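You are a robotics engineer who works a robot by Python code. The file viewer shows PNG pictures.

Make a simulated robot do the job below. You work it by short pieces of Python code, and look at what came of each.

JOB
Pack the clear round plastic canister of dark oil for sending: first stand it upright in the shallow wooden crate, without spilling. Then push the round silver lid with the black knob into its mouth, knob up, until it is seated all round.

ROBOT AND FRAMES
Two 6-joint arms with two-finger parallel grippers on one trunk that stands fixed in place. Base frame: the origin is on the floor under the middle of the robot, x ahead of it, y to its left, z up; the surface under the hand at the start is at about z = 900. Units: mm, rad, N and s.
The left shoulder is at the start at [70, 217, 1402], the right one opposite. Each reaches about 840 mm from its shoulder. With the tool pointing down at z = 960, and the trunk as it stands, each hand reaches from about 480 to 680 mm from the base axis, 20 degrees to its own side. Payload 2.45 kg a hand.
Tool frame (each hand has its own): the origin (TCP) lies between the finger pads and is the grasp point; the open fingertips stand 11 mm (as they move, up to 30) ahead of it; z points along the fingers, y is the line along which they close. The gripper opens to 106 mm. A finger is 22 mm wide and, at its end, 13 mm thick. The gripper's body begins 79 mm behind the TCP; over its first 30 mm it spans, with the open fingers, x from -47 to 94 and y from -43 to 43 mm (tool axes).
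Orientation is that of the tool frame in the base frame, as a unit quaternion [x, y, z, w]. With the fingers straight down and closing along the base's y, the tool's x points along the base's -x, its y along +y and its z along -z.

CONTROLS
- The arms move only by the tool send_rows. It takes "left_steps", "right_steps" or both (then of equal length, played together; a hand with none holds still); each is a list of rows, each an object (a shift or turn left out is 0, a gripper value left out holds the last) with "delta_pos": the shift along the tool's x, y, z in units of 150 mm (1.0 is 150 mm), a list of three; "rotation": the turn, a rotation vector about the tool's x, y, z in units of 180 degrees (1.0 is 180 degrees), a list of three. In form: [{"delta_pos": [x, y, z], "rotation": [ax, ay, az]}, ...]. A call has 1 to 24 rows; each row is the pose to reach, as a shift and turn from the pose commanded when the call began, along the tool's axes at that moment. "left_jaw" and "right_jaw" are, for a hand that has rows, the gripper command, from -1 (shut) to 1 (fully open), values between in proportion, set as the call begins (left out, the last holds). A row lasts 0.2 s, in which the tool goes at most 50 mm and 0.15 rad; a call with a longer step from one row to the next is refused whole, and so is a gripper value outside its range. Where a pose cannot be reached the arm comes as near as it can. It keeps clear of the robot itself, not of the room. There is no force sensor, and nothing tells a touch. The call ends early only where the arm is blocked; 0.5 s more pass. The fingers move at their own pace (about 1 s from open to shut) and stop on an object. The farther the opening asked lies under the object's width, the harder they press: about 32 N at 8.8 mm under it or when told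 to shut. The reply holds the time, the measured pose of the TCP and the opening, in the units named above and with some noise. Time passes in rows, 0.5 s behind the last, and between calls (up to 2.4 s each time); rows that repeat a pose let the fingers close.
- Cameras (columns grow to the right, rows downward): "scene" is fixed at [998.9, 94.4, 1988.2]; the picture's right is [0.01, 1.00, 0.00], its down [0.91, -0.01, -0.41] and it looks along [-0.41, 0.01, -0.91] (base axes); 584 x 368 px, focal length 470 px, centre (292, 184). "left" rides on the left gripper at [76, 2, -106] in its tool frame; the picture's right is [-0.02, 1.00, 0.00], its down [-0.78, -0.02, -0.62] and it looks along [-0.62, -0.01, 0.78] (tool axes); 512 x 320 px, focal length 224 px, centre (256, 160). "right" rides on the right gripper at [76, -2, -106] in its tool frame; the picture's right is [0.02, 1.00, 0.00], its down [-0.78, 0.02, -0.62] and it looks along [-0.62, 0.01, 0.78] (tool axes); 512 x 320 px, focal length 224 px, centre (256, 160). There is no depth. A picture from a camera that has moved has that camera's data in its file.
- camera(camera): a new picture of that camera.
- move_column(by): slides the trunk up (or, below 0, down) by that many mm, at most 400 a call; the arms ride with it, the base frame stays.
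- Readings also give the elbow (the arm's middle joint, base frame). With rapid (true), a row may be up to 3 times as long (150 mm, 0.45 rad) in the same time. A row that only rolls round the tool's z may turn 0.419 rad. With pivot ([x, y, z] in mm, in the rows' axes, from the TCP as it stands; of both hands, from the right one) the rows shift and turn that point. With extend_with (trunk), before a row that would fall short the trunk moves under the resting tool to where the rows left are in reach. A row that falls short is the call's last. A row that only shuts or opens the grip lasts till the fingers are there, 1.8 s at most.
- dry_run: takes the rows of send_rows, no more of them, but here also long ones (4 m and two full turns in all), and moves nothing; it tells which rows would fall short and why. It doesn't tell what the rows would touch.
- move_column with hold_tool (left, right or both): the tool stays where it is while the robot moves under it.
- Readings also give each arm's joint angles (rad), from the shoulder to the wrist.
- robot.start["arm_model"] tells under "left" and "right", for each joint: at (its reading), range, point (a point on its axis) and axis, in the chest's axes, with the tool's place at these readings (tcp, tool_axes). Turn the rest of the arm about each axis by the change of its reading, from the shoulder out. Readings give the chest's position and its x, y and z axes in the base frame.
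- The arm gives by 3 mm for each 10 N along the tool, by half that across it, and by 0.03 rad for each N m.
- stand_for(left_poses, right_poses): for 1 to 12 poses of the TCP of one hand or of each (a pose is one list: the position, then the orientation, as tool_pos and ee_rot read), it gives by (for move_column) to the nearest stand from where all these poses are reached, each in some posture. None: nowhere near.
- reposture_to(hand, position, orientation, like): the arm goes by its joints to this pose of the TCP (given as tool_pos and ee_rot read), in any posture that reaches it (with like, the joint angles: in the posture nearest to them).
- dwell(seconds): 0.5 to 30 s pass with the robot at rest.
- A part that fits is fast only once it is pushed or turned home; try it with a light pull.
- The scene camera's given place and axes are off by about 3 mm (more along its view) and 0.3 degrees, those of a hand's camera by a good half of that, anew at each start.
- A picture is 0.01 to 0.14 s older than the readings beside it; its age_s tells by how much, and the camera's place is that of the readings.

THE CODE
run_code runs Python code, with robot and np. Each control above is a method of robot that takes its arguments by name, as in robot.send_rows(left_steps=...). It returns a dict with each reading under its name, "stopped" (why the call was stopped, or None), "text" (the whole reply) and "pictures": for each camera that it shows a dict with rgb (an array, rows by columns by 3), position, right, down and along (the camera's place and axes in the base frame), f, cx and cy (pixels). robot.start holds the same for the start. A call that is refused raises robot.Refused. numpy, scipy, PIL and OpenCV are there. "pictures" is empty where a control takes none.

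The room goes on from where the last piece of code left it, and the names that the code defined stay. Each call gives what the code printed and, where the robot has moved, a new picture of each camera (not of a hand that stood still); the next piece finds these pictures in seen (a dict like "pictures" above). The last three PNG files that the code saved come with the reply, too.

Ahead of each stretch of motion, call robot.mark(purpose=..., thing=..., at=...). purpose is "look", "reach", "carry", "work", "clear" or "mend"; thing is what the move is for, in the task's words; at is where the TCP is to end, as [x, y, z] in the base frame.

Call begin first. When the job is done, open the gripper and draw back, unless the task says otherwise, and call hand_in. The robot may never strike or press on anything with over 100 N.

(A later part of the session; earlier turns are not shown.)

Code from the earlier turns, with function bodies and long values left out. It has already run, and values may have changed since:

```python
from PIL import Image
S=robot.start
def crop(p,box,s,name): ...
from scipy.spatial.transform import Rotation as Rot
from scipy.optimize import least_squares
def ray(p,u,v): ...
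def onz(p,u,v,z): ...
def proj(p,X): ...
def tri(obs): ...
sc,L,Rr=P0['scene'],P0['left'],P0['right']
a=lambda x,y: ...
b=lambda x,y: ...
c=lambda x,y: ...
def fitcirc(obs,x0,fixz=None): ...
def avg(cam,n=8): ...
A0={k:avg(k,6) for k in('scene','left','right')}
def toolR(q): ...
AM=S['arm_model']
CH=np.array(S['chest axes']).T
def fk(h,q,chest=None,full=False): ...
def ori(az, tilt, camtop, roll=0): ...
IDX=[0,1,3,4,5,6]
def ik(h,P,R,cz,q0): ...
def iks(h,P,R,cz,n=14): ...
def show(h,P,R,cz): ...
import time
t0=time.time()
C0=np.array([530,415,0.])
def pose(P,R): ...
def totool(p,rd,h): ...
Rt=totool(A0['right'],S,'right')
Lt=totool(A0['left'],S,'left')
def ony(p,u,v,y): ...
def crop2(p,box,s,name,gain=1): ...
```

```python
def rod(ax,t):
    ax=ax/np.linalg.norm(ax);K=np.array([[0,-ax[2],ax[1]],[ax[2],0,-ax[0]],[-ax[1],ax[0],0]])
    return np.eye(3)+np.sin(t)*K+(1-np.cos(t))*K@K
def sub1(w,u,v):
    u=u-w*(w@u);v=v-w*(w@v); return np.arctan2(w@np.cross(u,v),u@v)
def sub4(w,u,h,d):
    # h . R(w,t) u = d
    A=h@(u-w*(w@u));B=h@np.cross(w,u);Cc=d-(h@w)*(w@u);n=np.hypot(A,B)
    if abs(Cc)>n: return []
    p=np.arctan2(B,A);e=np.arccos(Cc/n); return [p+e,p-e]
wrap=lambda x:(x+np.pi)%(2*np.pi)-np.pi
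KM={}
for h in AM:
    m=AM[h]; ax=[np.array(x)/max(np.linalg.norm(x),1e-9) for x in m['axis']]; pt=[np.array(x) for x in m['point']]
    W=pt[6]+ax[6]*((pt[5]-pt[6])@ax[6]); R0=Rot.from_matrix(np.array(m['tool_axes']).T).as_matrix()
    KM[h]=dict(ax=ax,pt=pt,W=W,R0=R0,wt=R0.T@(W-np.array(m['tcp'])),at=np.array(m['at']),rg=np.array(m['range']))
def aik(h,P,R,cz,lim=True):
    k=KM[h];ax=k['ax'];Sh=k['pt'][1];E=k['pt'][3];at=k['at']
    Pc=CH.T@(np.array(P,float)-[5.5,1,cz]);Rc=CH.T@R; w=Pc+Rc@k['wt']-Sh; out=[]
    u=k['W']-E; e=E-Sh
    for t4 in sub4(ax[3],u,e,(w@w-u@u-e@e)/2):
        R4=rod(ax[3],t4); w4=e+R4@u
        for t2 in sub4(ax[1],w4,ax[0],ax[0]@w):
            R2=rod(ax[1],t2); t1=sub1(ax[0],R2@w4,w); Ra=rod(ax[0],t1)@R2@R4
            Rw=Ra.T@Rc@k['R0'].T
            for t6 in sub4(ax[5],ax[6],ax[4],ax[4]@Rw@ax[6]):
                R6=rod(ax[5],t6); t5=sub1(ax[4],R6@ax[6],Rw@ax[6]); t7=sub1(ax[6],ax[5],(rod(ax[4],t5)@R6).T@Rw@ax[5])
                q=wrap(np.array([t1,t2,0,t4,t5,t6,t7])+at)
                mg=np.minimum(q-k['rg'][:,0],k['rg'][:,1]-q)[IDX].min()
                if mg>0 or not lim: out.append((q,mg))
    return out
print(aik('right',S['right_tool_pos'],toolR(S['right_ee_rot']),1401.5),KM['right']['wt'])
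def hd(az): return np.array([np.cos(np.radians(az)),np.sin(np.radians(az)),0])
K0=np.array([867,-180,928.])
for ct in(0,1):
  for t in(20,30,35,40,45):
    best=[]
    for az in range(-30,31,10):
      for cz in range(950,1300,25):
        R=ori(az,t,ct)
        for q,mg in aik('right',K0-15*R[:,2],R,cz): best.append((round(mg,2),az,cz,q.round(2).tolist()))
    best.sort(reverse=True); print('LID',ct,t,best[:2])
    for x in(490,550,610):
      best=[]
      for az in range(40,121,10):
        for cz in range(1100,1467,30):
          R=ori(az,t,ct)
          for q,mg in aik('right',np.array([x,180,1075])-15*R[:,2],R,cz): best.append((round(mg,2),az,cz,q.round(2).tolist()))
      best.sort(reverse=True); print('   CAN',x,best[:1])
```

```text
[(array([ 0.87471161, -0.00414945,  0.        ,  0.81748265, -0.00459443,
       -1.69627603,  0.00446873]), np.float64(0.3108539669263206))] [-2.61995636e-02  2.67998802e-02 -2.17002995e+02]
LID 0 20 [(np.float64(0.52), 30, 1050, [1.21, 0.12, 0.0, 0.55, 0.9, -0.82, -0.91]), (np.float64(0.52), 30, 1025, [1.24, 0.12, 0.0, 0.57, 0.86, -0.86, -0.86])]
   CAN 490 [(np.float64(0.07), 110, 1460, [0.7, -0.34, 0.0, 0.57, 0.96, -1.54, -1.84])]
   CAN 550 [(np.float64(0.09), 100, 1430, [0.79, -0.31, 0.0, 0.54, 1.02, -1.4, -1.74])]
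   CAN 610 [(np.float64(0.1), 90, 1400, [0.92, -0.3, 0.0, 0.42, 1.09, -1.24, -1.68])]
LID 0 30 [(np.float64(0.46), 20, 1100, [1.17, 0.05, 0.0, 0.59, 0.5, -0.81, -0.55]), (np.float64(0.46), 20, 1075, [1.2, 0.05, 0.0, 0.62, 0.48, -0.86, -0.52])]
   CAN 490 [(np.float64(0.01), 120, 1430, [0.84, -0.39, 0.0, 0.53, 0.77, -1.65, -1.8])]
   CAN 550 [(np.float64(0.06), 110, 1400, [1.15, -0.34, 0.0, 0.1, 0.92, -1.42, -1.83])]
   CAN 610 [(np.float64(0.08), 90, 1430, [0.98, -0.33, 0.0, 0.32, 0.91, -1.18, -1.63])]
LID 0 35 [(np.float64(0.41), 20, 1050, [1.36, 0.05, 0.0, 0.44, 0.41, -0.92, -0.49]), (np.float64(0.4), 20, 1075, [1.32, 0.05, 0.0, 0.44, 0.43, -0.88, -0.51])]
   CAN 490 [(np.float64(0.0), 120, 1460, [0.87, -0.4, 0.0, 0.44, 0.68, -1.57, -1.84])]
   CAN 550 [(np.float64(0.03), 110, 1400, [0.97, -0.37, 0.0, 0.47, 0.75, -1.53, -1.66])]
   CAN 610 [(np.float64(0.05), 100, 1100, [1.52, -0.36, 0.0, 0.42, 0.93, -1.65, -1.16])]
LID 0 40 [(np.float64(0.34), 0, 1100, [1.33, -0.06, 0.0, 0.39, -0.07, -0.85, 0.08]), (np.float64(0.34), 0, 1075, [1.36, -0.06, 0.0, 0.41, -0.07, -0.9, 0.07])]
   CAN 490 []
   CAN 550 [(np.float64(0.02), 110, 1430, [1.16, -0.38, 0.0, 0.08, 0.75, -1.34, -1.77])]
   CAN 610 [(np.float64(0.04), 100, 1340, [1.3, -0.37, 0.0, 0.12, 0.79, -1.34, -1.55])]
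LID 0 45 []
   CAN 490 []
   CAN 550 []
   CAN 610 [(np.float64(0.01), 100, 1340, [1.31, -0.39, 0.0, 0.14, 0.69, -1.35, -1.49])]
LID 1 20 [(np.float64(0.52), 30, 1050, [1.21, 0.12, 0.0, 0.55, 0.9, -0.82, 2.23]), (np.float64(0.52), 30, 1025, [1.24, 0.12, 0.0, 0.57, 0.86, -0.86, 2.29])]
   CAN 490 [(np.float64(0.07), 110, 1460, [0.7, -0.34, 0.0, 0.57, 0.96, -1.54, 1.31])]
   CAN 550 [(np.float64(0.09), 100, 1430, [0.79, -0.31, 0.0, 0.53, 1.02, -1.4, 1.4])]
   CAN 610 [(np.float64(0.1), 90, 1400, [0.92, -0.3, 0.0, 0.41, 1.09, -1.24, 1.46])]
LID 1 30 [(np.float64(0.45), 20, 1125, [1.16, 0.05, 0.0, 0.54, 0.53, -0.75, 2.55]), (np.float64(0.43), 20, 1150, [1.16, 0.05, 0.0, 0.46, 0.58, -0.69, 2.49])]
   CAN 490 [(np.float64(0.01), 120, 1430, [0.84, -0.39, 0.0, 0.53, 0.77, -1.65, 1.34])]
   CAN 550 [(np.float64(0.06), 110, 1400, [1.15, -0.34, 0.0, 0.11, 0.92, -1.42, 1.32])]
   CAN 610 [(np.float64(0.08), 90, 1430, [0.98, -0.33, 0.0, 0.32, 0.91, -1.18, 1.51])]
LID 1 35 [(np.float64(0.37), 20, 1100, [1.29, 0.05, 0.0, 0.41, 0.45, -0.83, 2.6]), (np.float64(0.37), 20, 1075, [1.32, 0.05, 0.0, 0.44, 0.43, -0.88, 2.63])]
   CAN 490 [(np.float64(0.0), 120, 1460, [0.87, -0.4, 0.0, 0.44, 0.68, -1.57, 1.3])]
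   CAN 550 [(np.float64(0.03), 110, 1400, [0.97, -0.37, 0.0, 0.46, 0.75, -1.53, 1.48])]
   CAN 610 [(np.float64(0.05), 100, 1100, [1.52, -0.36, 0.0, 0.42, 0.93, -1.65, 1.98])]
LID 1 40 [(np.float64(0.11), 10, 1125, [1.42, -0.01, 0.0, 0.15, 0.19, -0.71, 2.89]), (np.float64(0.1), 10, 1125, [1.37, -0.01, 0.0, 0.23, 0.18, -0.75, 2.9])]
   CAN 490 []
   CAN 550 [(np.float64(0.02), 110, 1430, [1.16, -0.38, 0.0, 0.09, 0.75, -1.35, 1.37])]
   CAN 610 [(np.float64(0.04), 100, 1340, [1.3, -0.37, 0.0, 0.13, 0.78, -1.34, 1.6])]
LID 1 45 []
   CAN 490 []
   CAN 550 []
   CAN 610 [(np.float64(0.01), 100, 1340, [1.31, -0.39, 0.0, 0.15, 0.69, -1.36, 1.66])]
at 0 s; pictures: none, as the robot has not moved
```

```python
def onx(p,u,v,x):
    o,d=ray(p,u,v); return (o+d*(x-o[0])/d[0]).round(1)
for n,(u,v) in dict(kL=(242,623),kR=(1308,640),bL=(487,872),bR=(1072,880),mL=(371,467),mR=(1180,482)).items(): print(n,onx(Rt,u/3,v/3,13),onx(Rt,u/3,v/3,18))
def pinchR(phi,beta):
    r=hd(phi);b=np.radians(beta);Z=np.array([0,0,1.])
    z=-np.sin(b)*r-np.cos(b)*Z;y=np.cos(b)*r-np.sin(b)*Z
    return np.stack([np.cross(y,z),y,z],1)
def pinch(C,zrim,phi,beta=36,depth=22,ahead=29,rin=70.7,t=3.3,alpha=7.4):
    R=pinchR(phi,beta);th=np.radians(beta-alpha);d=depth/np.cos(np.radians(beta));l=(d+t*np.sin(th))/np.cos(th);w=l*np.sin(th)+t*np.cos(th)
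    A=np.array([C[0],C[1],zrim])+rin*hd(phi)
    return A+(d-ahead)*R[:,2]+w/2*R[:,1],R,w
def track(h,poses,q0,cz):
    q=np.array(q0);out=[]
    for P,R in poses:
        s=aik(h,P,R,cz,lim=False)
        if not s: out.append(None); continue
        q,mg=min(s,key=lambda x:np.abs(wrap(x[0]-q)).sum()); out.append((q,mg))
    return out
def lerp(P0_,R0_,P1,R1,s):
    return P0_+(P1-P0_)*s,R0_@Rot.from_rotvec(s*Rot.from_matrix(R0_.T@R1).as_rotvec()).as_matrix()
PL=np.array(S['left_tool_pos']);RL=toolR(S['left_ee_rot'])
for phi in(110,125,140,160,180):
    P,R,w=pinch([530,415],1034,phi);P2=P+[70,-233,8]
    W=[(PL,RL),(P-60*R[:,2],R),(P,R),(P+[0,0,95],R),(P2+[0,0,87],R),(P2,R)]
    ps=[lerp(*W[i],*W[i+1],s) for i in range(5) for s in(.25,.5,.75,1)]
    tr=track('left',ps,S['left_joint angles'],1401.5)
    print(phi,P.round(),round(w,1),'min margin',min(x[1] if x else -9 for x in tr))
    for i in(3,7,11,15,19):
        if tr[i]: print('    ',tr[i][0].round(2),fk('left',tr[i][0],None,True)[2][3].round())
```

```text
kL [ 13.  -63.1 -52.2] [ 18.  -58.3 -56.2]
kR [ 13.   64.6 -52.7] [ 18.   59.4 -56.7]
bL [ 13.  -25.4 -79.3] [ 18.  -23.6 -81.2]
bR [ 13.   26.2 -79.6] [ 18.   24.  -81.5]
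mL [ 13.  -61.8 -21.6] [ 18.  -57.2 -28.1]
mR [ 13.   63.9 -22.1] [ 18.   58.8 -28.5]
110 [ 503.  489. 1030.] 18.6 min margin 0.24873150229277563
     [ 0.51  0.94  0.    0.87  1.4  -1.72 -0.14] [ 183.  456. 1263.]
     [ 0.47  0.84  0.    0.88  1.35 -1.63 -0.14] [ 186.  438. 1238.]
     [ 0.47  0.98  0.    1.08  1.49 -1.74  0.05] [ 173.  463. 1267.]
     [ 0.52  0.47  0.    1.49  1.06 -1.76  0.5 ] [ 228.  351. 1186.]
     [ 0.43  0.42  0.    1.35  0.99 -1.61  0.34] [ 211.  336. 1167.]
125 [ 485.  480. 1030.] 18.6 min margin -1.6120709303396548
     [-2.76  2.14  0.   -0.91 -1.62 -1.52  0.04] [ 103.  466. 1241.]
     [-2.73  2.28  0.   -0.86 -1.73 -1.45  0.02] [ 121.  442. 1213.]
     [-2.69  2.15  0.   -1.02 -1.66 -1.58  0.2 ] [ 116.  465. 1243.]
     [-2.58  2.72  0.   -1.37 -2.23 -1.6   0.63] [ 192.  337. 1156.]
     [-2.68  2.77  0.   -1.24 -2.26 -1.41  0.49] [ 167.  323. 1140.]
140 [ 469.  466. 1030.] 18.6 min margin -1.957255446859048
     [ 3.06  1.91  0.   -1.23 -1.27 -1.1   0.35] [  34.  497. 1306.]
     [-3.03  2.17  0.   -1.15 -1.58 -1.16  0.36] [  61.  461. 1231.]
     [-3.04  1.95  0.   -1.3  -1.42 -1.22  0.52] [  53.  493. 1290.]
     [-2.7   2.76  0.   -1.57 -2.37 -1.51  0.95] [ 161.  326. 1139.]
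     [-2.83  2.82  0.   -1.44 -2.4  -1.3   0.81] [ 130.  311. 1125.]
160 [ 456.  442. 1030.] 18.6 min margin -9
     [ 2.97  2.07  0.   -1.45 -1.68 -0.8   0.92] [  18.  477. 1265.]
     [-2.8   2.97  0.   -1.75 -2.77 -1.49  1.3 ] [ 140.  268. 1116.]
     [-2.94  3.    0.   -1.62 -2.78 -1.22  1.22] [ 100.  259. 1107.]
180 [ 451.  415. 1030.] 18.6 min margin -9
     [ 2.92  2.17  0.   -1.66 -2.24 -0.77  1.67] [   5.  462. 1245.]
     [-2.84 -2.97  0.   -1.8   2.98 -1.47  1.53] [ 130.  164. 1113.]
     [-2.98 -3.    0.   -1.66  3.   -1.19  1.56] [  88.  174. 1106.]
at 0 s; pictures: none, as the robot has not moved
```

```python
def track(h,poses,q0,cz):
    q=np.array(q0);out=[]
    for P,R in poses:
        s=aik(h,P,R,cz)
        if not s: out.append(None); continue
        qn,mg=min(s,key=lambda x:np.abs(x[0]-q).sum()); out.append((qn,mg,np.abs(qn-q).max())); q=qn
    return out
for phi in(100,110,125,140,160,180):
    P,R,w=pinch([530,415],1034,phi,ahead=30);P2=P+[70,-233,8]
    W=[(PL,RL),(P-60*R[:,2],R),(P,R),(P+[0,0,95],R),(P2+[0,0,87],R),(P2,R)]
    ps=[lerp(*W[i],*W[i+1],s) for i in range(5) for s in np.arange(1,11)/10]
    tr=track('left',ps,S['left_joint angles'],1401.5)
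    print(phi,P.round(),round(w,1),'min margin',min(x[1] if x else -9 for x in tr),'max step',max(x[2] if x else 9 for x in tr))
    for i in(9,19,29,39,49):
        if tr[i]: print('    ',tr[i][0].round(2),fk('left',tr[i][0],None,True)[2][3].round())
```

```text
100 [ 516.  494. 1031.] 18.6 min margin 0.09450069047764731 max step 1.4422528126552
     [ 1.02  0.79  0.    0.28  0.91 -1.8  -0.55] [ 265.  428. 1318.]
     [ 0.8   0.74  0.    0.48  1.05 -1.74 -0.46] [ 249.  417. 1271.]
     [ 0.74  0.84  0.    0.81  1.21 -1.91 -0.21] [ 227.  438. 1276.]
     [ 0.65  0.42  0.    1.29  1.02 -1.86  0.28] [ 259.  338. 1204.]
     [ 0.58  0.38  0.    1.14  0.95 -1.7   0.12] [ 247.  326. 1187.]
110 [ 503.  490. 1031.] 18.6 min margin 0.1319573211418228 max step 1.2579521415447763
     [ 0.51  0.94  0.    0.87  1.4  -1.72 -0.14] [ 183.  456. 1263.]
     [ 0.47  0.85  0.    0.88  1.35 -1.63 -0.14] [ 186.  439. 1239.]
     [ 0.47  0.98  0.    1.08  1.49 -1.74  0.05] [ 173.  463. 1267.]
     [ 0.52  0.47  0.    1.49  1.06 -1.76  0.51] [ 228.  352. 1186.]
     [ 0.43  0.42  0.    1.36  0.99 -1.61  0.34] [ 211.  337. 1167.]
125 [ 484.  480. 1031.] 18.6 min margin -9 max step 9
     [-0.09  1.28  0.    1.29  1.94 -1.24  0.18] [  93.  501. 1315.]
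     [ 0.07  1.04  0.    1.25  1.65 -1.3   0.21] [ 111.  472. 1253.]
     [-0.03  1.33  0.    1.41  1.93 -1.26  0.33] [  99.  505. 1330.]
     [ 0.34  0.53  0.    1.75  1.03 -1.62  0.84] [ 186.  366. 1170.]
     [ 0.24  0.45  0.    1.62  0.95 -1.46  0.68] [ 164.  346. 1149.]
140 [ 469.  466. 1031.] 18.6 min margin -9 max step 9
     [-0.37  1.35  0.    1.53  1.96 -0.79  0.49] [  75.  507. 1331.]
     [ 0.22  0.51  0.    1.96  0.87 -1.55  1.16] [ 156.  361. 1155.]
     [ 0.1   0.42  0.    1.82  0.78 -1.37  1.  ] [ 128.  337. 1134.]
160 [ 455.  442. 1031.] 18.6 min margin -9 max step 9
     [ 0.14  0.25  0.    2.14  0.42 -1.63  1.43] [ 139.  290. 1120.]
     [-0.    0.2   0.    2.    0.37 -1.38  1.33] [  99.  274. 1110.]
180 [ 450.  415. 1031.] 18.6 min margin -9 max step 9
     [ 0.1  -0.25  0.    2.19 -0.22 -1.64  1.43] [ 129.  142. 1118.]
     [-0.05 -0.19  0.    2.05 -0.15 -1.37  1.48] [  87.  159. 1109.]
at 0 s; pictures: none, as the robot has not moved
```

```python
ST={h:(np.array(S[h+'_tool_pos']),toolR(S[h+'_ee_rot'])) for h in AM}   # commanded poses
def rows(h,poses):
    P0_,R0_=ST[h]
    return [dict(delta_pos=(R0_.T@(P-P0_)/150).tolist(),rotation=(Rot.from_matrix(R0_.T@R).as_rotvec()/np.pi).tolist()) for P,R in poses]
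def mj(n): 
    s=np.arange(1,n+1)/n; return s**3*(10-15*s+6*s*s)
def cs(n):
    s=np.arange(1,n+1)/n; return (1-np.cos(np.pi*s))/2
for phi in(110,115):
    P,R,w=pinch([530,415],1034,phi,ahead=30);P2=P+[70,-233,8]
    for X in(P-60*R[:,2],P,P+[0,0,95],P2+[0,0,87],P2):
        print(phi,X.round(),[ (q.round(2).tolist(),round(m,2)) for q,m in aik('left',X,R,1401.5)])
P,R,w=pinch([530,415],1034,110,ahead=30);P2=P+[70,-233,8]
W=[(PL,RL),(P-60*R[:,2],R),(P,R),(P+[0,0,95],R),(P2+[0,0,87],R),(P2,R)]
ps=[lerp(*W[0],*W[1],s) for s in cs(12)]+W[2:]
print(robot.dry_run(left_steps=rows('left',ps)))
```

```text
110 [ 491.  523. 1079.] [([0.51, 0.94, 0.0, 0.87, 1.4, -1.72, -0.14], np.float64(0.29))]
110 [ 503.  490. 1031.] [([0.47, 0.85, 0.0, 0.88, 1.35, -1.63, -0.14], np.float64(0.38))]
110 [ 503.  490. 1126.] [([0.47, 0.98, 0.0, 1.08, 1.49, -1.74, 0.05], np.float64(0.27))]
110 [ 573.  257. 1126.] [([0.52, 0.47, 0.0, 1.49, 1.06, -1.76, 0.51], np.float64(0.25))]
110 [ 573.  257. 1039.] [([0.43, 0.42, 0.0, 1.36, 0.99, -1.61, 0.34], np.float64(0.4))]
115 [ 481.  519. 1079.] [([0.33, 1.03, 0.0, 1.03, 1.57, -1.6, -0.01], np.float64(0.41))]
115 [ 496.  487. 1031.] [([0.33, 0.9, 0.0, 1.01, 1.47, -1.54, -0.01], np.float64(0.47))]
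115 [ 496.  487. 1126.] [([0.33, 1.06, 0.0, 1.2, 1.61, -1.61, 0.17], np.float64(0.39))]
115 [ 566.  254. 1126.] [([0.45, 0.5, 0.0, 1.58, 1.07, -1.71, 0.62], np.float64(0.3))]
115 [ 566.  254. 1039.] [([0.36, 0.43, 0.0, 1.45, 0.99, -1.56, 0.46], np.float64(0.45))]
{'stopped': None, 'text': 'every row is in reach', 'every row is in reach': '', 'pictures': {}}
at 0 s; pictures: scene
```

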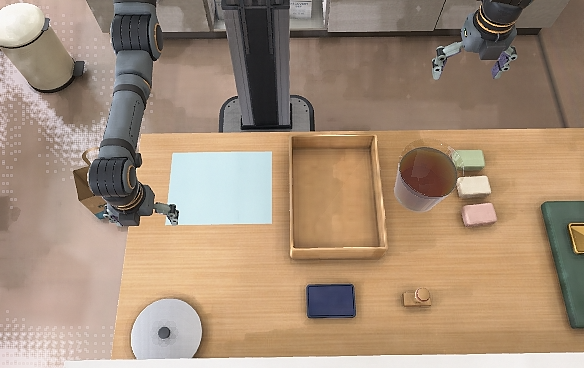

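```python
jaw=lambda w:float(np.clip(2*w/106-1,-1,1))
LAST={}
def send(left=None,right=None,lw=None,rw=None,**kw):
    a_={}
    if left is not None: a_['left_steps']=rows('left',left)
    if right is not None: a_['right_steps']=rows('right',right)
    if lw is not None: a_['left_jaw']=jaw(lw)
    if rw is not None: a_['right_jaw']=jaw(rw)
    r=robot.send_rows(**a_,**kw); LAST.update(r)
    for h,p in(('left',left),('right',right)):
        if p is not None:
            ST[h]=p[-1]; report(h,r)
    print('t',r.get('t'),'stopped',r['stopped'],'chest',r.get('chest position'))
    if r['stopped']: print(r['text'])
    return r
def report(h,r):
    P,R=ST[h]; Pm=np.array(r[h+'_tool_pos']);Rm=toolR(r[h+'_ee_rot'])
    print(h,'at',Pm,'err',(Pm-P).round(1),'rot err(base,deg)',np.degrees(Rot.from_matrix(Rm@R.T).as_rotvec()).round(2),'w',r[h+'_grip_width'],'q',r.get(h+'_joint angles'))
def jpath(h,q0,q1,ss,A,B,cz):
    # poses along a straight line of the joints, ends tied to the poses A and B
    ch=[5.5,1,cz];f0=fk(h,q0,ch);f1=fk(h,q1,ch);out=[]
    e0=Rot.from_matrix(A[1]@f0[1].T).as_rotvec();e1=Rot.from_matrix(B[1]@f1[1].T).as_rotvec()
    for s in ss:
        p,r=fk(h,np.array(q0)+(np.array(q1)-q0)*s,ch)
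        out.append((p+(1-s)*(A[0]-f0[0])+s*(B[0]-f1[0]),(Rot.from_rotvec((1-s)*e0+s*e1)*Rot.from_matrix(r)).as_matrix()))
    return out
def steps(h,ps):
    ps=[ST[h]]+ps
    return max(np.linalg.norm(b[0]-a[0]) for a,b in zip(ps,ps[1:])),max(Rot.from_matrix(a[1].T@b[1]).magnitude() for a,b in zip(ps,ps[1:]))
PHI=115
PG,RG,wG=pinch([530,415],1034,PHI,ahead=30)
pre=(PG-55*RG[:,2],RG)
q1=aik('left',*pre,1401.5)[0][0]
ps=jpath('left',np.array(S['left_joint angles']),q1,cs(12),ST['left'],pre,1401.5)
print([p[0].round().tolist() for p in ps],steps('left',ps))
d=robot.dry_run(left_steps=rows('left',ps)); print(d['text'])
if d['text'].startswith('every'):
    robot.mark(purpose='reach',thing='canister of dark oil',at=pre[0].round().tolist())
    r=send(left=ps,lw=42); print(r['text'])
```

```text
[[420.0, 451.0, 1235.0], [427.0, 458.0, 1233.0], [436.0, 470.0, 1229.0], [446.0, 485.0, 1221.0], [456.0, 501.0, 1207.0], [464.0, 515.0, 1188.0], [471.0, 524.0, 1164.0], [476.0, 528.0, 1138.0], [479.0, 526.0, 1113.0], [481.0, 522.0, 1093.0], [482.0, 518.0, 1080.0], [483.0, 517.0, 1075.0]] (np.float64(26.808831544699714), 0.10103410076993435)
every row is in reach
left at [ 480.1  515.2 1077.9] err [-2.5 -1.5  2.6] rot err(base,deg) [-0.   -0.23  0.1 ] w 41.5 q [0.257, 1.056, 0.0, 1.089, 1.63, -1.555, 0.016]
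t 3.8 stopped None chest [4.5, 2.3, 1404.7]
t: 3.8
left_tool_pos: [480.1, 515.2, 1077.9]
left_ee_rot: [-0.206, 0.928, -0.302, 0.069]
left_grip_width: 41.5
left_joint angles: [0.257, 1.056, 0.0, 1.089, 1.63, -1.555, 0.016]
left_elbow: [134.6, 475.1, 1271.2]
right_tool_pos: [641.1, -215.6, 1026.6]
right_ee_rot: [0.001, 1.0, -0.001, -0.002]
right_grip_width: 106.0
right_joint angles: [0.857, 0.0, 0.0, 0.843, 0.0, -1.7, 0.0]
right_elbow: [313.1, -218.8, 1232.2]
left joints allow a turn about the tool's z of: [2.967, -2.967]
trunk travel left (down, up): [-875.0, 65.0]
chest position: [4.5, 2.3, 1404.7]
chest axes: [[1.0, 0.0, -0.0032], [0.0, 1.0, -0.0014], [0.0032, 0.0014, 1.0]]
at 4 s; pictures: scene, left
```

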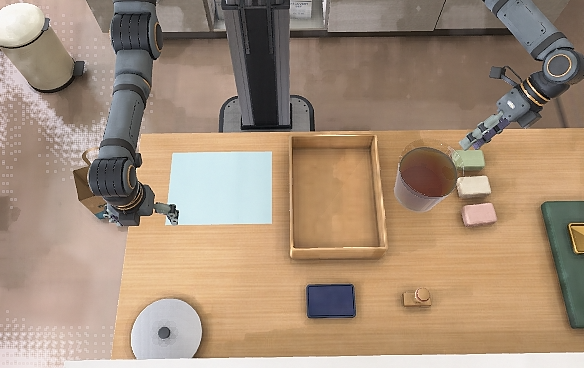

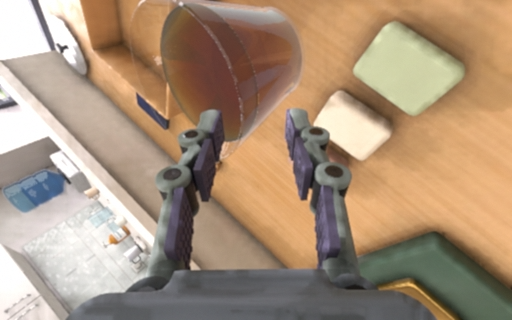

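```python
from PIL import ImageDraw
A1=avg('left',6); print({k:np.round(v,3) for k,v in A1.items() if k!='rgb'}); print(seen['left']['position'])
def circ(cx,cy,r,z,n=90):
    t=np.linspace(0,2*np.pi,n,endpoint=False); return np.stack([cx+r*np.cos(t),cy+r*np.sin(t),np.full(n,z)],1)
def over(p,box,s,name,sets=(),gain=1):
    crop2(p,box,s,name,gain); im=Image.open(name).convert('RGB'); d=ImageDraw.Draw(im)
    for X,col in sets:
        for u,v in proj(p,X):
            x,y=(u-box[0])*s,(v-box[1])*s; d.ellipse([x-1.5,y-1.5,x+1.5,y+1.5],fill=col)
    im.save(name)
over(A1,(120,0,330,190),6,'a.png',gain=1.4)
over(A1,(120,0,330,190),6,'b.png',[(circ(530.7,414.1,73.9,1034.4),'blue'),(circ(529.2,414.9,66.7,1010.2),'lime'),(circ(529.6,415.9,56,896.4),'red')],1.4)
```

```text
{'position': array([ 381.7,  541.3, 1163.8]), 'right': array([-0.322,  0.742, -0.588]), 'down': array([0.559, 0.651, 0.514]), 'along': array([ 0.764, -0.163, -0.624]), 'f': np.float64(223.7), 'cx': np.float64(256.0), 'cy': np.float64(160.0), 'age_s': np.float64(0.032)}
[ 381.7  541.3 1163.8]
at 4 s; pictures: a.png, b.png
```

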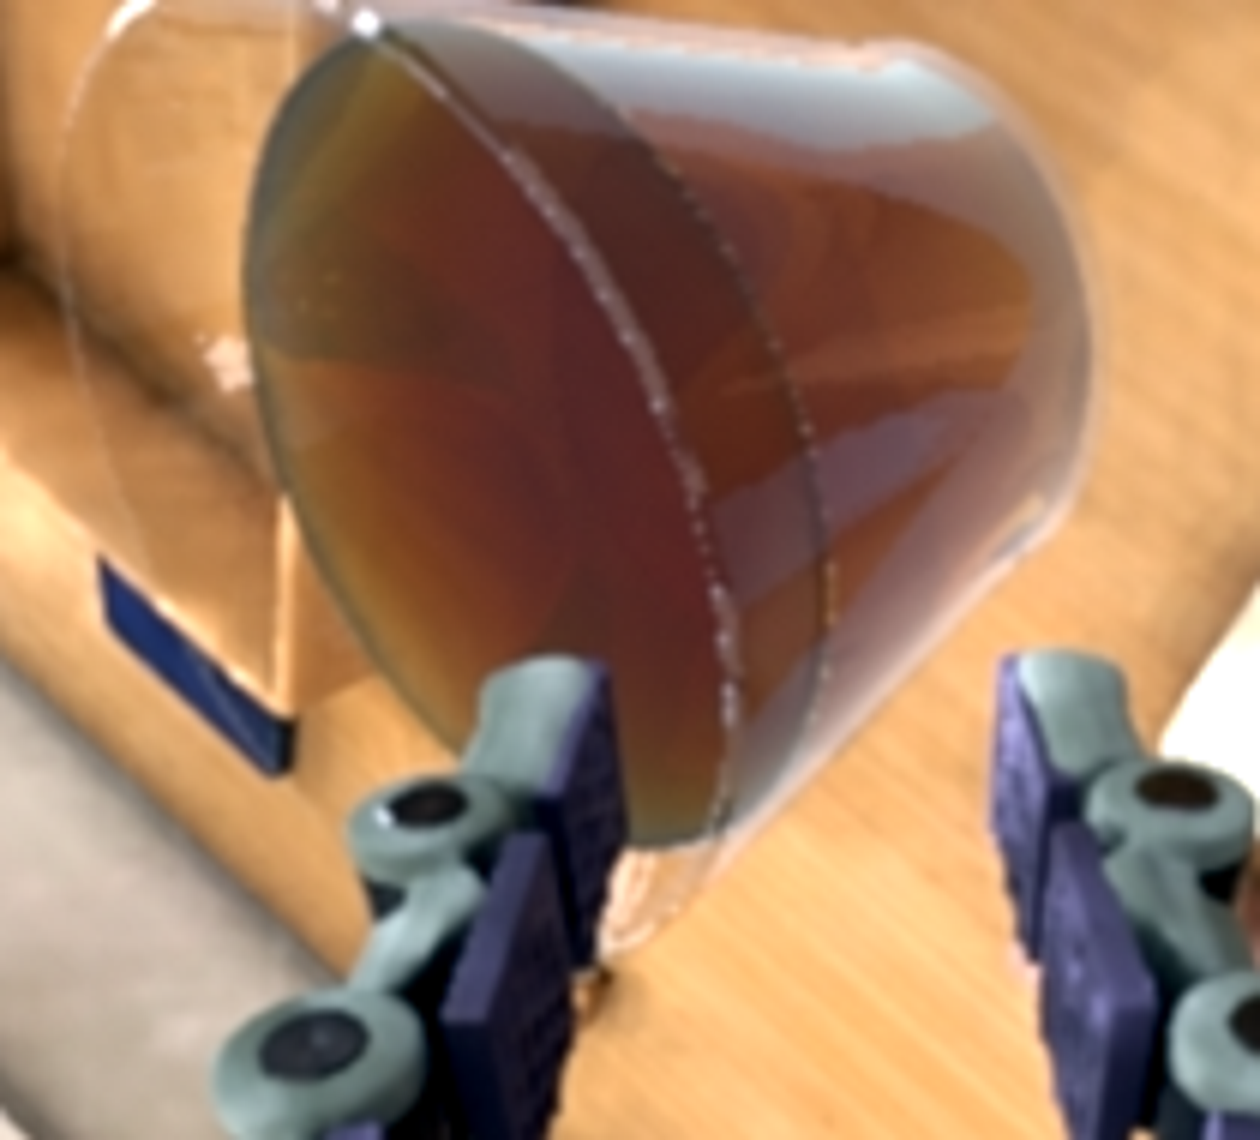

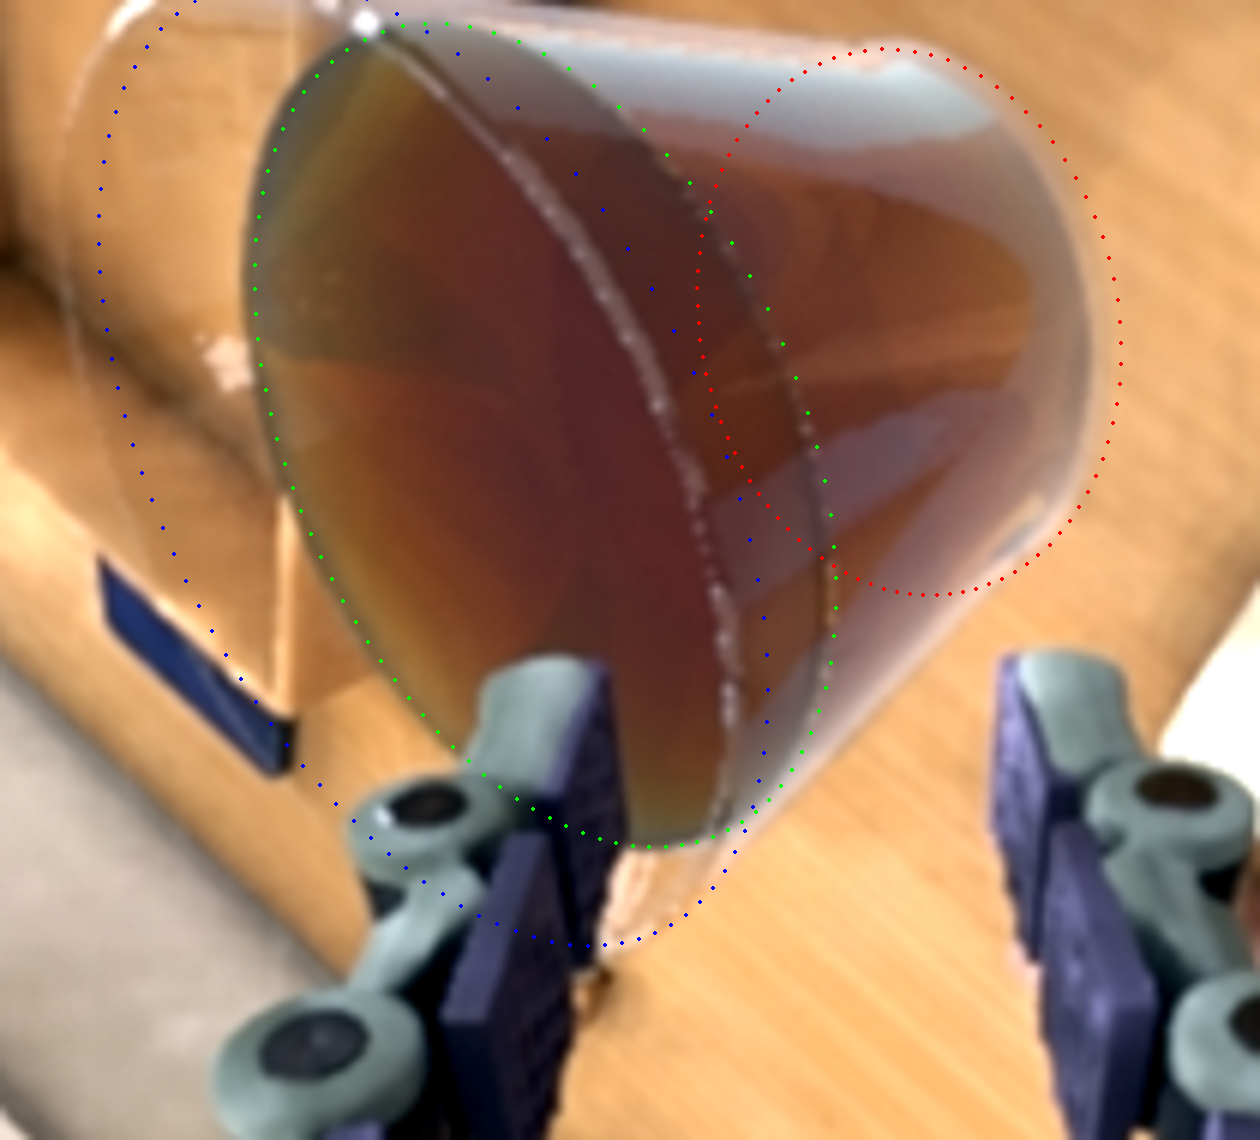

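```python
e=lambda x,y:(A1,120+x/6,y/6)
s2=lambda x,y:(A0['scene'],385+x/12,130+y/12)
l2=lambda x,y:(A0['left'],180+x/9,60+y/9)
rimE=[e(*p) for p in[(120,22),(75,100),(62,230),(80,360),(112,480),(140,550),(366,22),(440,90),(512,160),(580,250),(630,340),(660,405),(695,495),(722,600),(731,715),(718,830),(625,943)]]
rimS=[s2(*p) for p in[(520,100),(380,122),(225,235),(180,318),(760,200),(875,305),(942,480),(475,775),(355,717),(285,660),(620,805)]]
rimL=[l2(*p) for p in[(103,512),(88,610),(915,567),(922,680),(865,822),(605,972),(520,278),(625,290),(225,348),(160,412)]]
print('rim all',fitcirc(rimE+rimS+rimL,[530,415,73,1038]))
print('rim hand only',fitcirc(rimE+rimL,[530,415,73,1038]))
oilE=[e(*p) for p in[(430,20),(300,85),(243,260),(265,430),(330,590),(410,710),(650,848),(700,215),(775,345),(815,470),(829,600),(812,725)]]
oilS=[s2(*p) for p in[(480,203),(300,260),(170,440),(700,262),(865,520),(810,710)]]
oilL=[l2(*p) for p in[(158,520),(882,575),(540,873),(260,757),(800,768)]]
print('oil all',fitcirc(oilE+oilS+oilL,[530,415,67,1010]))
print('oil hand only',fitcirc(oilE+oilL,[530,415,67,1010]))
botE=[e(*p) for p in[(900,42),(1000,95),(1080,220),(1107,350),(1088,470),(1040,540)]]
botS=[s2(*p) for p in[(108,720),(200,900),(400,990),(500,975)]];botL=[l2(*p) for p in[(540,98),(420,130),(670,135)]]
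print('foot',fitcirc(botE+botS+botL,[530,415,55,897]))
Lt1=totool(A1,LAST,'left')
for n,(x,y),yy in(('in tipA',(608,665),-20.75),('in tipB',(628,830),-20.75),('in base',(562,800),-20.75),('out tipA',(1003,660),20.75),('out tipB',(992,825),20.75),('out base',(1048,790),20.75)):
    print(n,ony(Lt1,120+x/6,y/6,yy),onx(Lt1,120+x/6,y/6,10.5 if 'B' not in n else -10.5))
```

```text
rim all (array([ 529.6,  413.4,   72.8, 1041. ]), array([ 0.8,  1. , -0. , -0.7, -0.2, -0.1,  0.5, -1.4, -0.6, -0.2, -0.3,
       -0.3,  0. ,  0.3,  0.1,  0.8,  0.4, -0.3, -0.5, -0.8, -0.6, -1.7,
       -0.9, -0. ,  0.1, -0.3, -0.5,  1.2, -0. , -0.4,  0.9,  0.4, -0.6,
       -1.8,  0.3,  1.2,  0.7,  0.2]))
rim hand only (array([ 528.3,  414.4,   72.3, 1042.1]), array([ 0.4,  0.6, -0.3, -0.9, -0.3, -0.2,  0.3, -1.5, -0.7, -0.2, -0.4,
       -0.3,  0. ,  0.3,  0.2,  0.9,  0.5,  0.5,  0.2,  0.5,  0.1, -0.6,
       -1.4,  0. ,  0.8,  0.9,  0.5]))
oil all (array([ 528.9,  414.8,   66.7, 1012. ]), array([ 0.4, -0.1,  0.6,  0.3, -0.1,  0. , -0.3, -0.6,  0. ,  0.1,  0.1,
        0.6, -0.7, -1.4, -0. ,  0. ,  0. ,  0.3,  0.5,  0.3, -0.6, -0.9,
       -0.3]))
oil hand only (array([ 528.2,  415.2,   66.4, 1012.7]), array([ 0.1, -0.4,  0.4,  0.2, -0.1, -0. , -0.3, -0.7,  0. ,  0.1,  0.1,
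        0.7,  0.8,  0.1, -0.4, -0.5, -0.3]))
foot (array([529.4, 414. ,  57.2, 902. ]), array([ 0. ,  0.1, -0.4,  0. ,  0.3, -0.6, -0.5, -0.5,  0.5,  0.6,  0.5,
        0.1,  0.2]))
in tipA [ 15.6 -20.8  20.5] [ 10.5 -22.6  31. ]
in tipB [ -4.4 -20.8  19.9] [-10.5 -22.4  29.4]
in base [ 17.8 -20.8  -9.9] [ 10.5 -23.5   2.2]
out tipA [13.9 20.8 23.4] [10.5 21.7 30.4]
out tipB [-6.4 20.8 22.8] [-10.5  21.7  29.1]
out base [17.6 20.8 -9.2] [10.5 22.9  2.4]
at 4 s; pictures: none, as the robot has not moved
```

```python
def sync(h,r=None):
    r=r or LAST; ST[h]=(np.array(r[h+'_tool_pos']),ST[h][1])
sync('left')
CC=np.array([528.5,414.6]);ZR=1041.6
PG,RG,wG=pinch(CC,ZR,PHI,beta=31,depth=26,ahead=30,rin=70.65,t=2.65,alpha=6.6)
print(PG,wG)
ps=[lerp(*ST['left'],PG,RG,s) for s in cs(6)]
print(steps('left',ps))
robot.mark(purpose='reach',thing='canister of dark oil',at=PG.round().tolist())
r=send(left=ps,lw=32)
A2=avg('left',3)
over(A2,(100,0,400,220),4,'a.png',[(circ(*CC,72.4,ZR),'blue'),(circ(*CC,66.5,1012.5),'lime')],1.3)
```

```text
[ 495.69511788  484.95029674 1037.02235187] 16.669319640812667
(np.float64(13.297636927112144), 0.021816615649929143)
left at [ 494.4  487.2 1037. ] err [-1.3  2.2 -0. ] rot err(base,deg) [ 0.01 -0.06 -0.17] w 31.6 q [0.276, 0.932, 0.0, 1.14, 1.419, -1.524, 0.08]
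t 5.3 stopped None chest [4.7, 2.1, 1404.7]
at 5 s; pictures: scene, left, a.png
```

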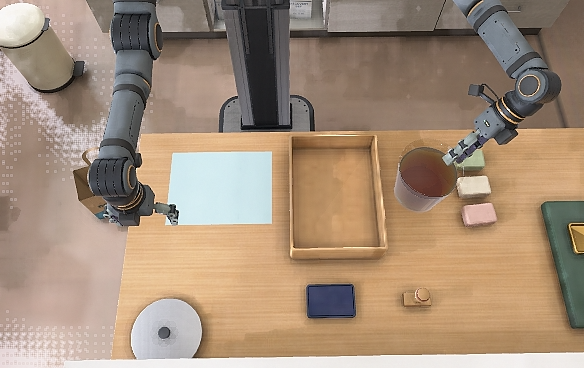

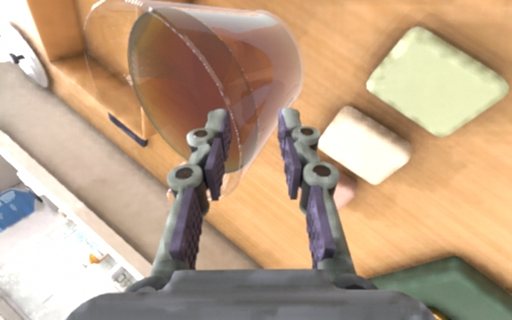

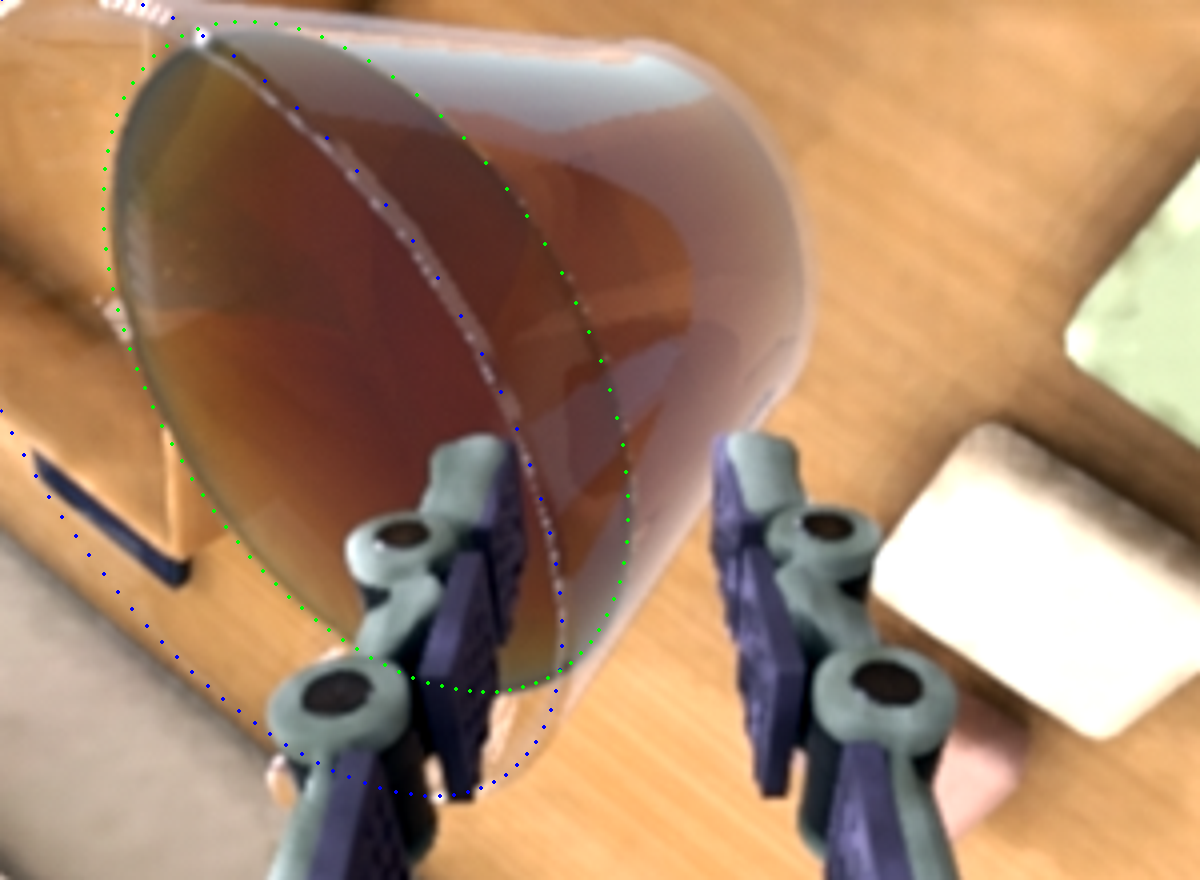

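```python
sync('left')
robot.mark(purpose='reach',thing='canister of dark oil',at=PG.round().tolist())
ps=[lerp(*ST['left'],PG,RG,s) for s in (.6,1,1)]
r=send(left=ps,lw=7.5)
A3=avg('left',3)
over(A3,(100,0,400,220),4,'a.png',[(circ(*CC,72.4,ZR),'blue'),(circ(*CC,66.5,1012.5),'lime')],1.3)
```

```text
left at [ 495.9  483.7 1038.3] err [ 0.2 -1.3  1.3] rot err(base,deg) [0.43 0.2  0.02] w 17.2 q [0.279, 0.927, 0.0, 1.145, 1.408, -1.525, 0.091]
t 6.0 stopped None chest [4.9, 1.8, 1404.7]
at 6 s; pictures: scene, left, a.png
```

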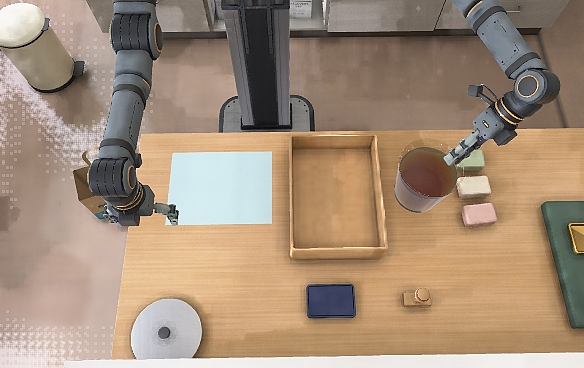

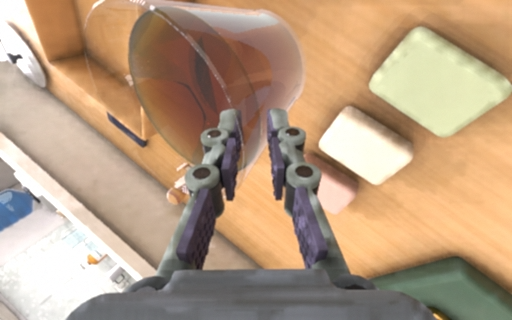

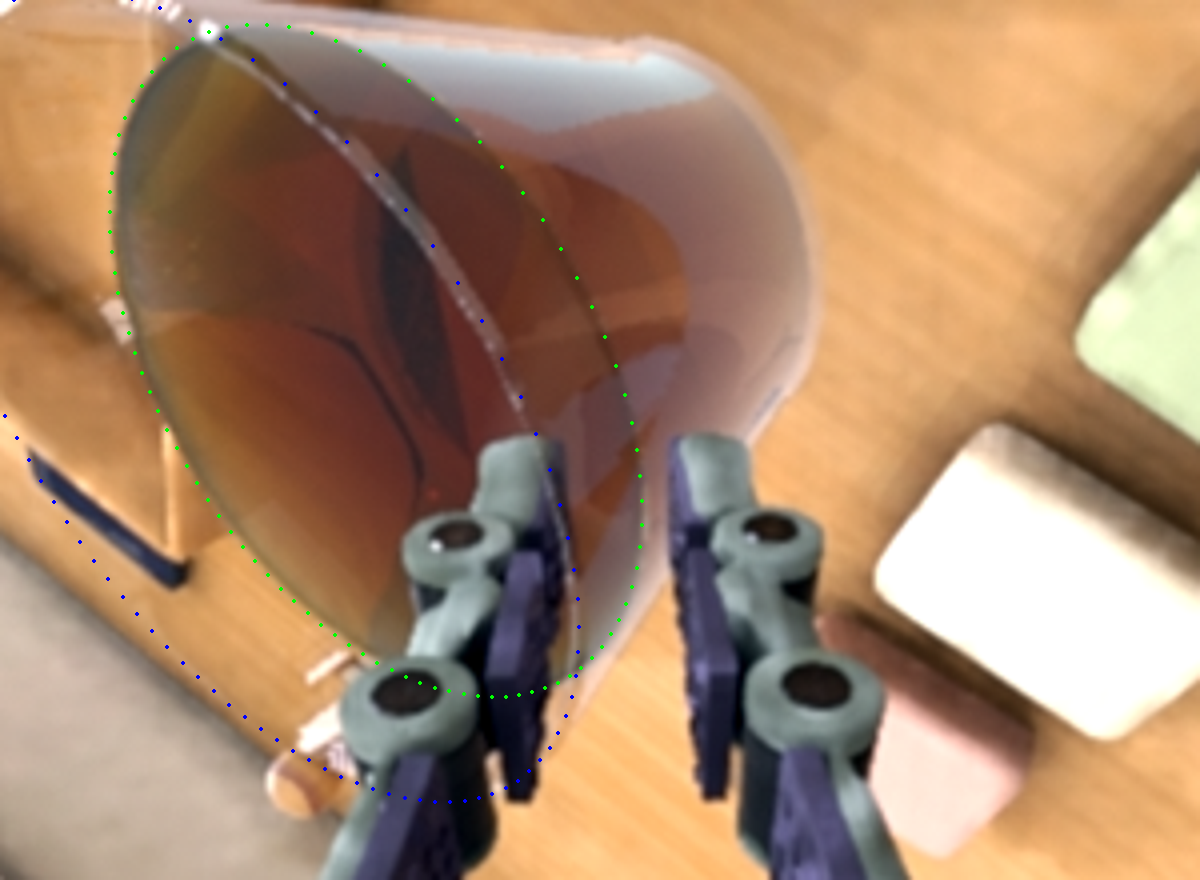

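```python
robot.mark(purpose='carry',thing='canister of dark oil',at=[566,252,1045])
RC=pinchR(PHI,32)
ps=[lerp(*ST['left'],PG+[0,0,16],RC,s) for s in cs(5)]
r=send(left=ps)
A4=avg('left',3)
over(A4,(60,0,400,220),4,'a.png',[(circ(*CC,72.4,ZR+13),'blue'),(circ(*CC,66.5,1012.5+13),'lime'),(circ(529.4,414,57.2,902+13),'red')],1.3)
```

```text
left at [ 496.4  482.7 1053.1] err [ 0.7 -2.3  0.1] rot err(base,deg) [ 0.38 -0.07  0.04] w 17.4 q [0.255, 0.967, 0.0, 1.192, 1.471, -1.524, 0.119]
t 8.6 stopped None chest [6.8, 3.8, 1403.9]
at 9 s; pictures: scene, left, a.png
```

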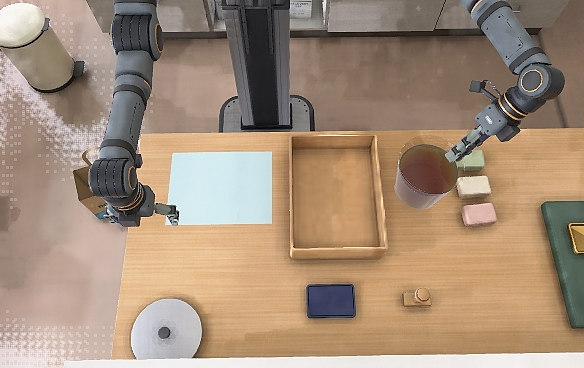

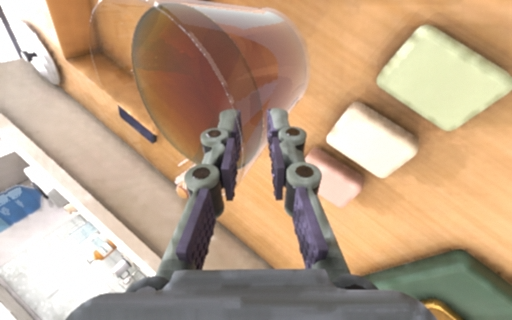

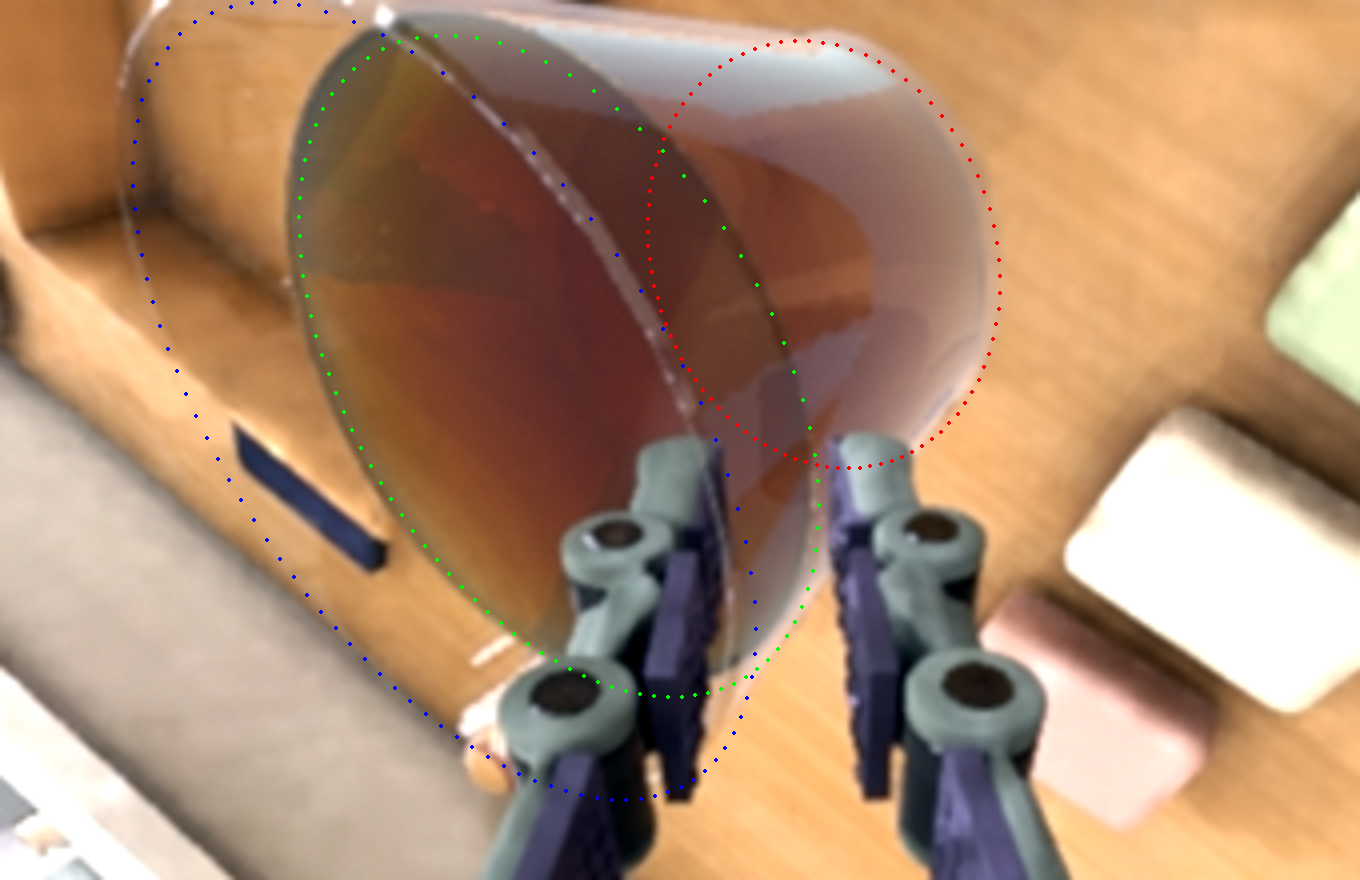

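```python
B4=avg('scene',4)
crop2(B4,(385,130,475,220),12,'a.png',1.6)
g=lambda x,y:(A4,60+x/4,y/4)
def canres(q,rim,foot,H=139.6,rr=72.4,rf=57.2):
    R=Rot.from_rotvec([q[3],q[4],0]).as_matrix(); out=[]
    for obs,r_,z in((rim,rr,0),(foot,rf,-H)):
        X=circ(0,0,r_,z,2000)@R.T+q[:3]; cache={}
        for p,u,v in obs:
            if id(p) not in cache: cache[id(p)]=proj(p,X)
            U=cache[id(p)]; i=np.argmin(((U-[u,v])**2).sum(1)); tg=U[(i+1)%len(U)]-U[i-1]; tg/=np.linalg.norm(tg)
            out.append(tg[0]*(v-U[i,1])-tg[1]*(u-U[i,0]))
    return np.array(out)
def fitcan(rim,foot,x0):
    s=least_squares(canres,x0,args=(rim,foot),diff_step=None,x_scale=[1,1,1,.01,.01]); q=s.x
    R=Rot.from_rotvec([q[3],q[4],0]).as_matrix(); F=circ(0,0,57.2,-139.6)@R.T+q[:3]
    print('rim centre',q[:3].round(1),'tilt xy deg',np.degrees(q[3:]).round(1),'foot centre',F.mean(0).round(1),'lowest',F[:,2].min().round(1),'rms',s.fun.std().round(2)); return q
q_ref=fitcan(rimE,botE,[529,415,1041,0,0])
q4=fitcan([g(*p) for p in[(160,3),(125,65),(120,170),(133,265),(386,17),(450,72),(515,135),(585,220),(645,320),(685,405),(712,490),(729,580),(728,670),(650,775)]],[g(*p) for p in[(820,30),(900,60),(965,150),(997,250),(993,340),(965,405)]],[529,415,1055,0,0])
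```

```text
rim centre [ 529.   414.2 1041.8] tilt xy deg [-0.2 -0. ] foot centre [529.  413.8 902.2] lowest 902.1 rms 0.46
rim centre [ 526.6  410.4 1055.5] tilt xy deg [ 1.1 -0.2] foot centre [527.  413.1 915.9] lowest 914.8 rms 0.64
at 9 s; pictures: a.png
```

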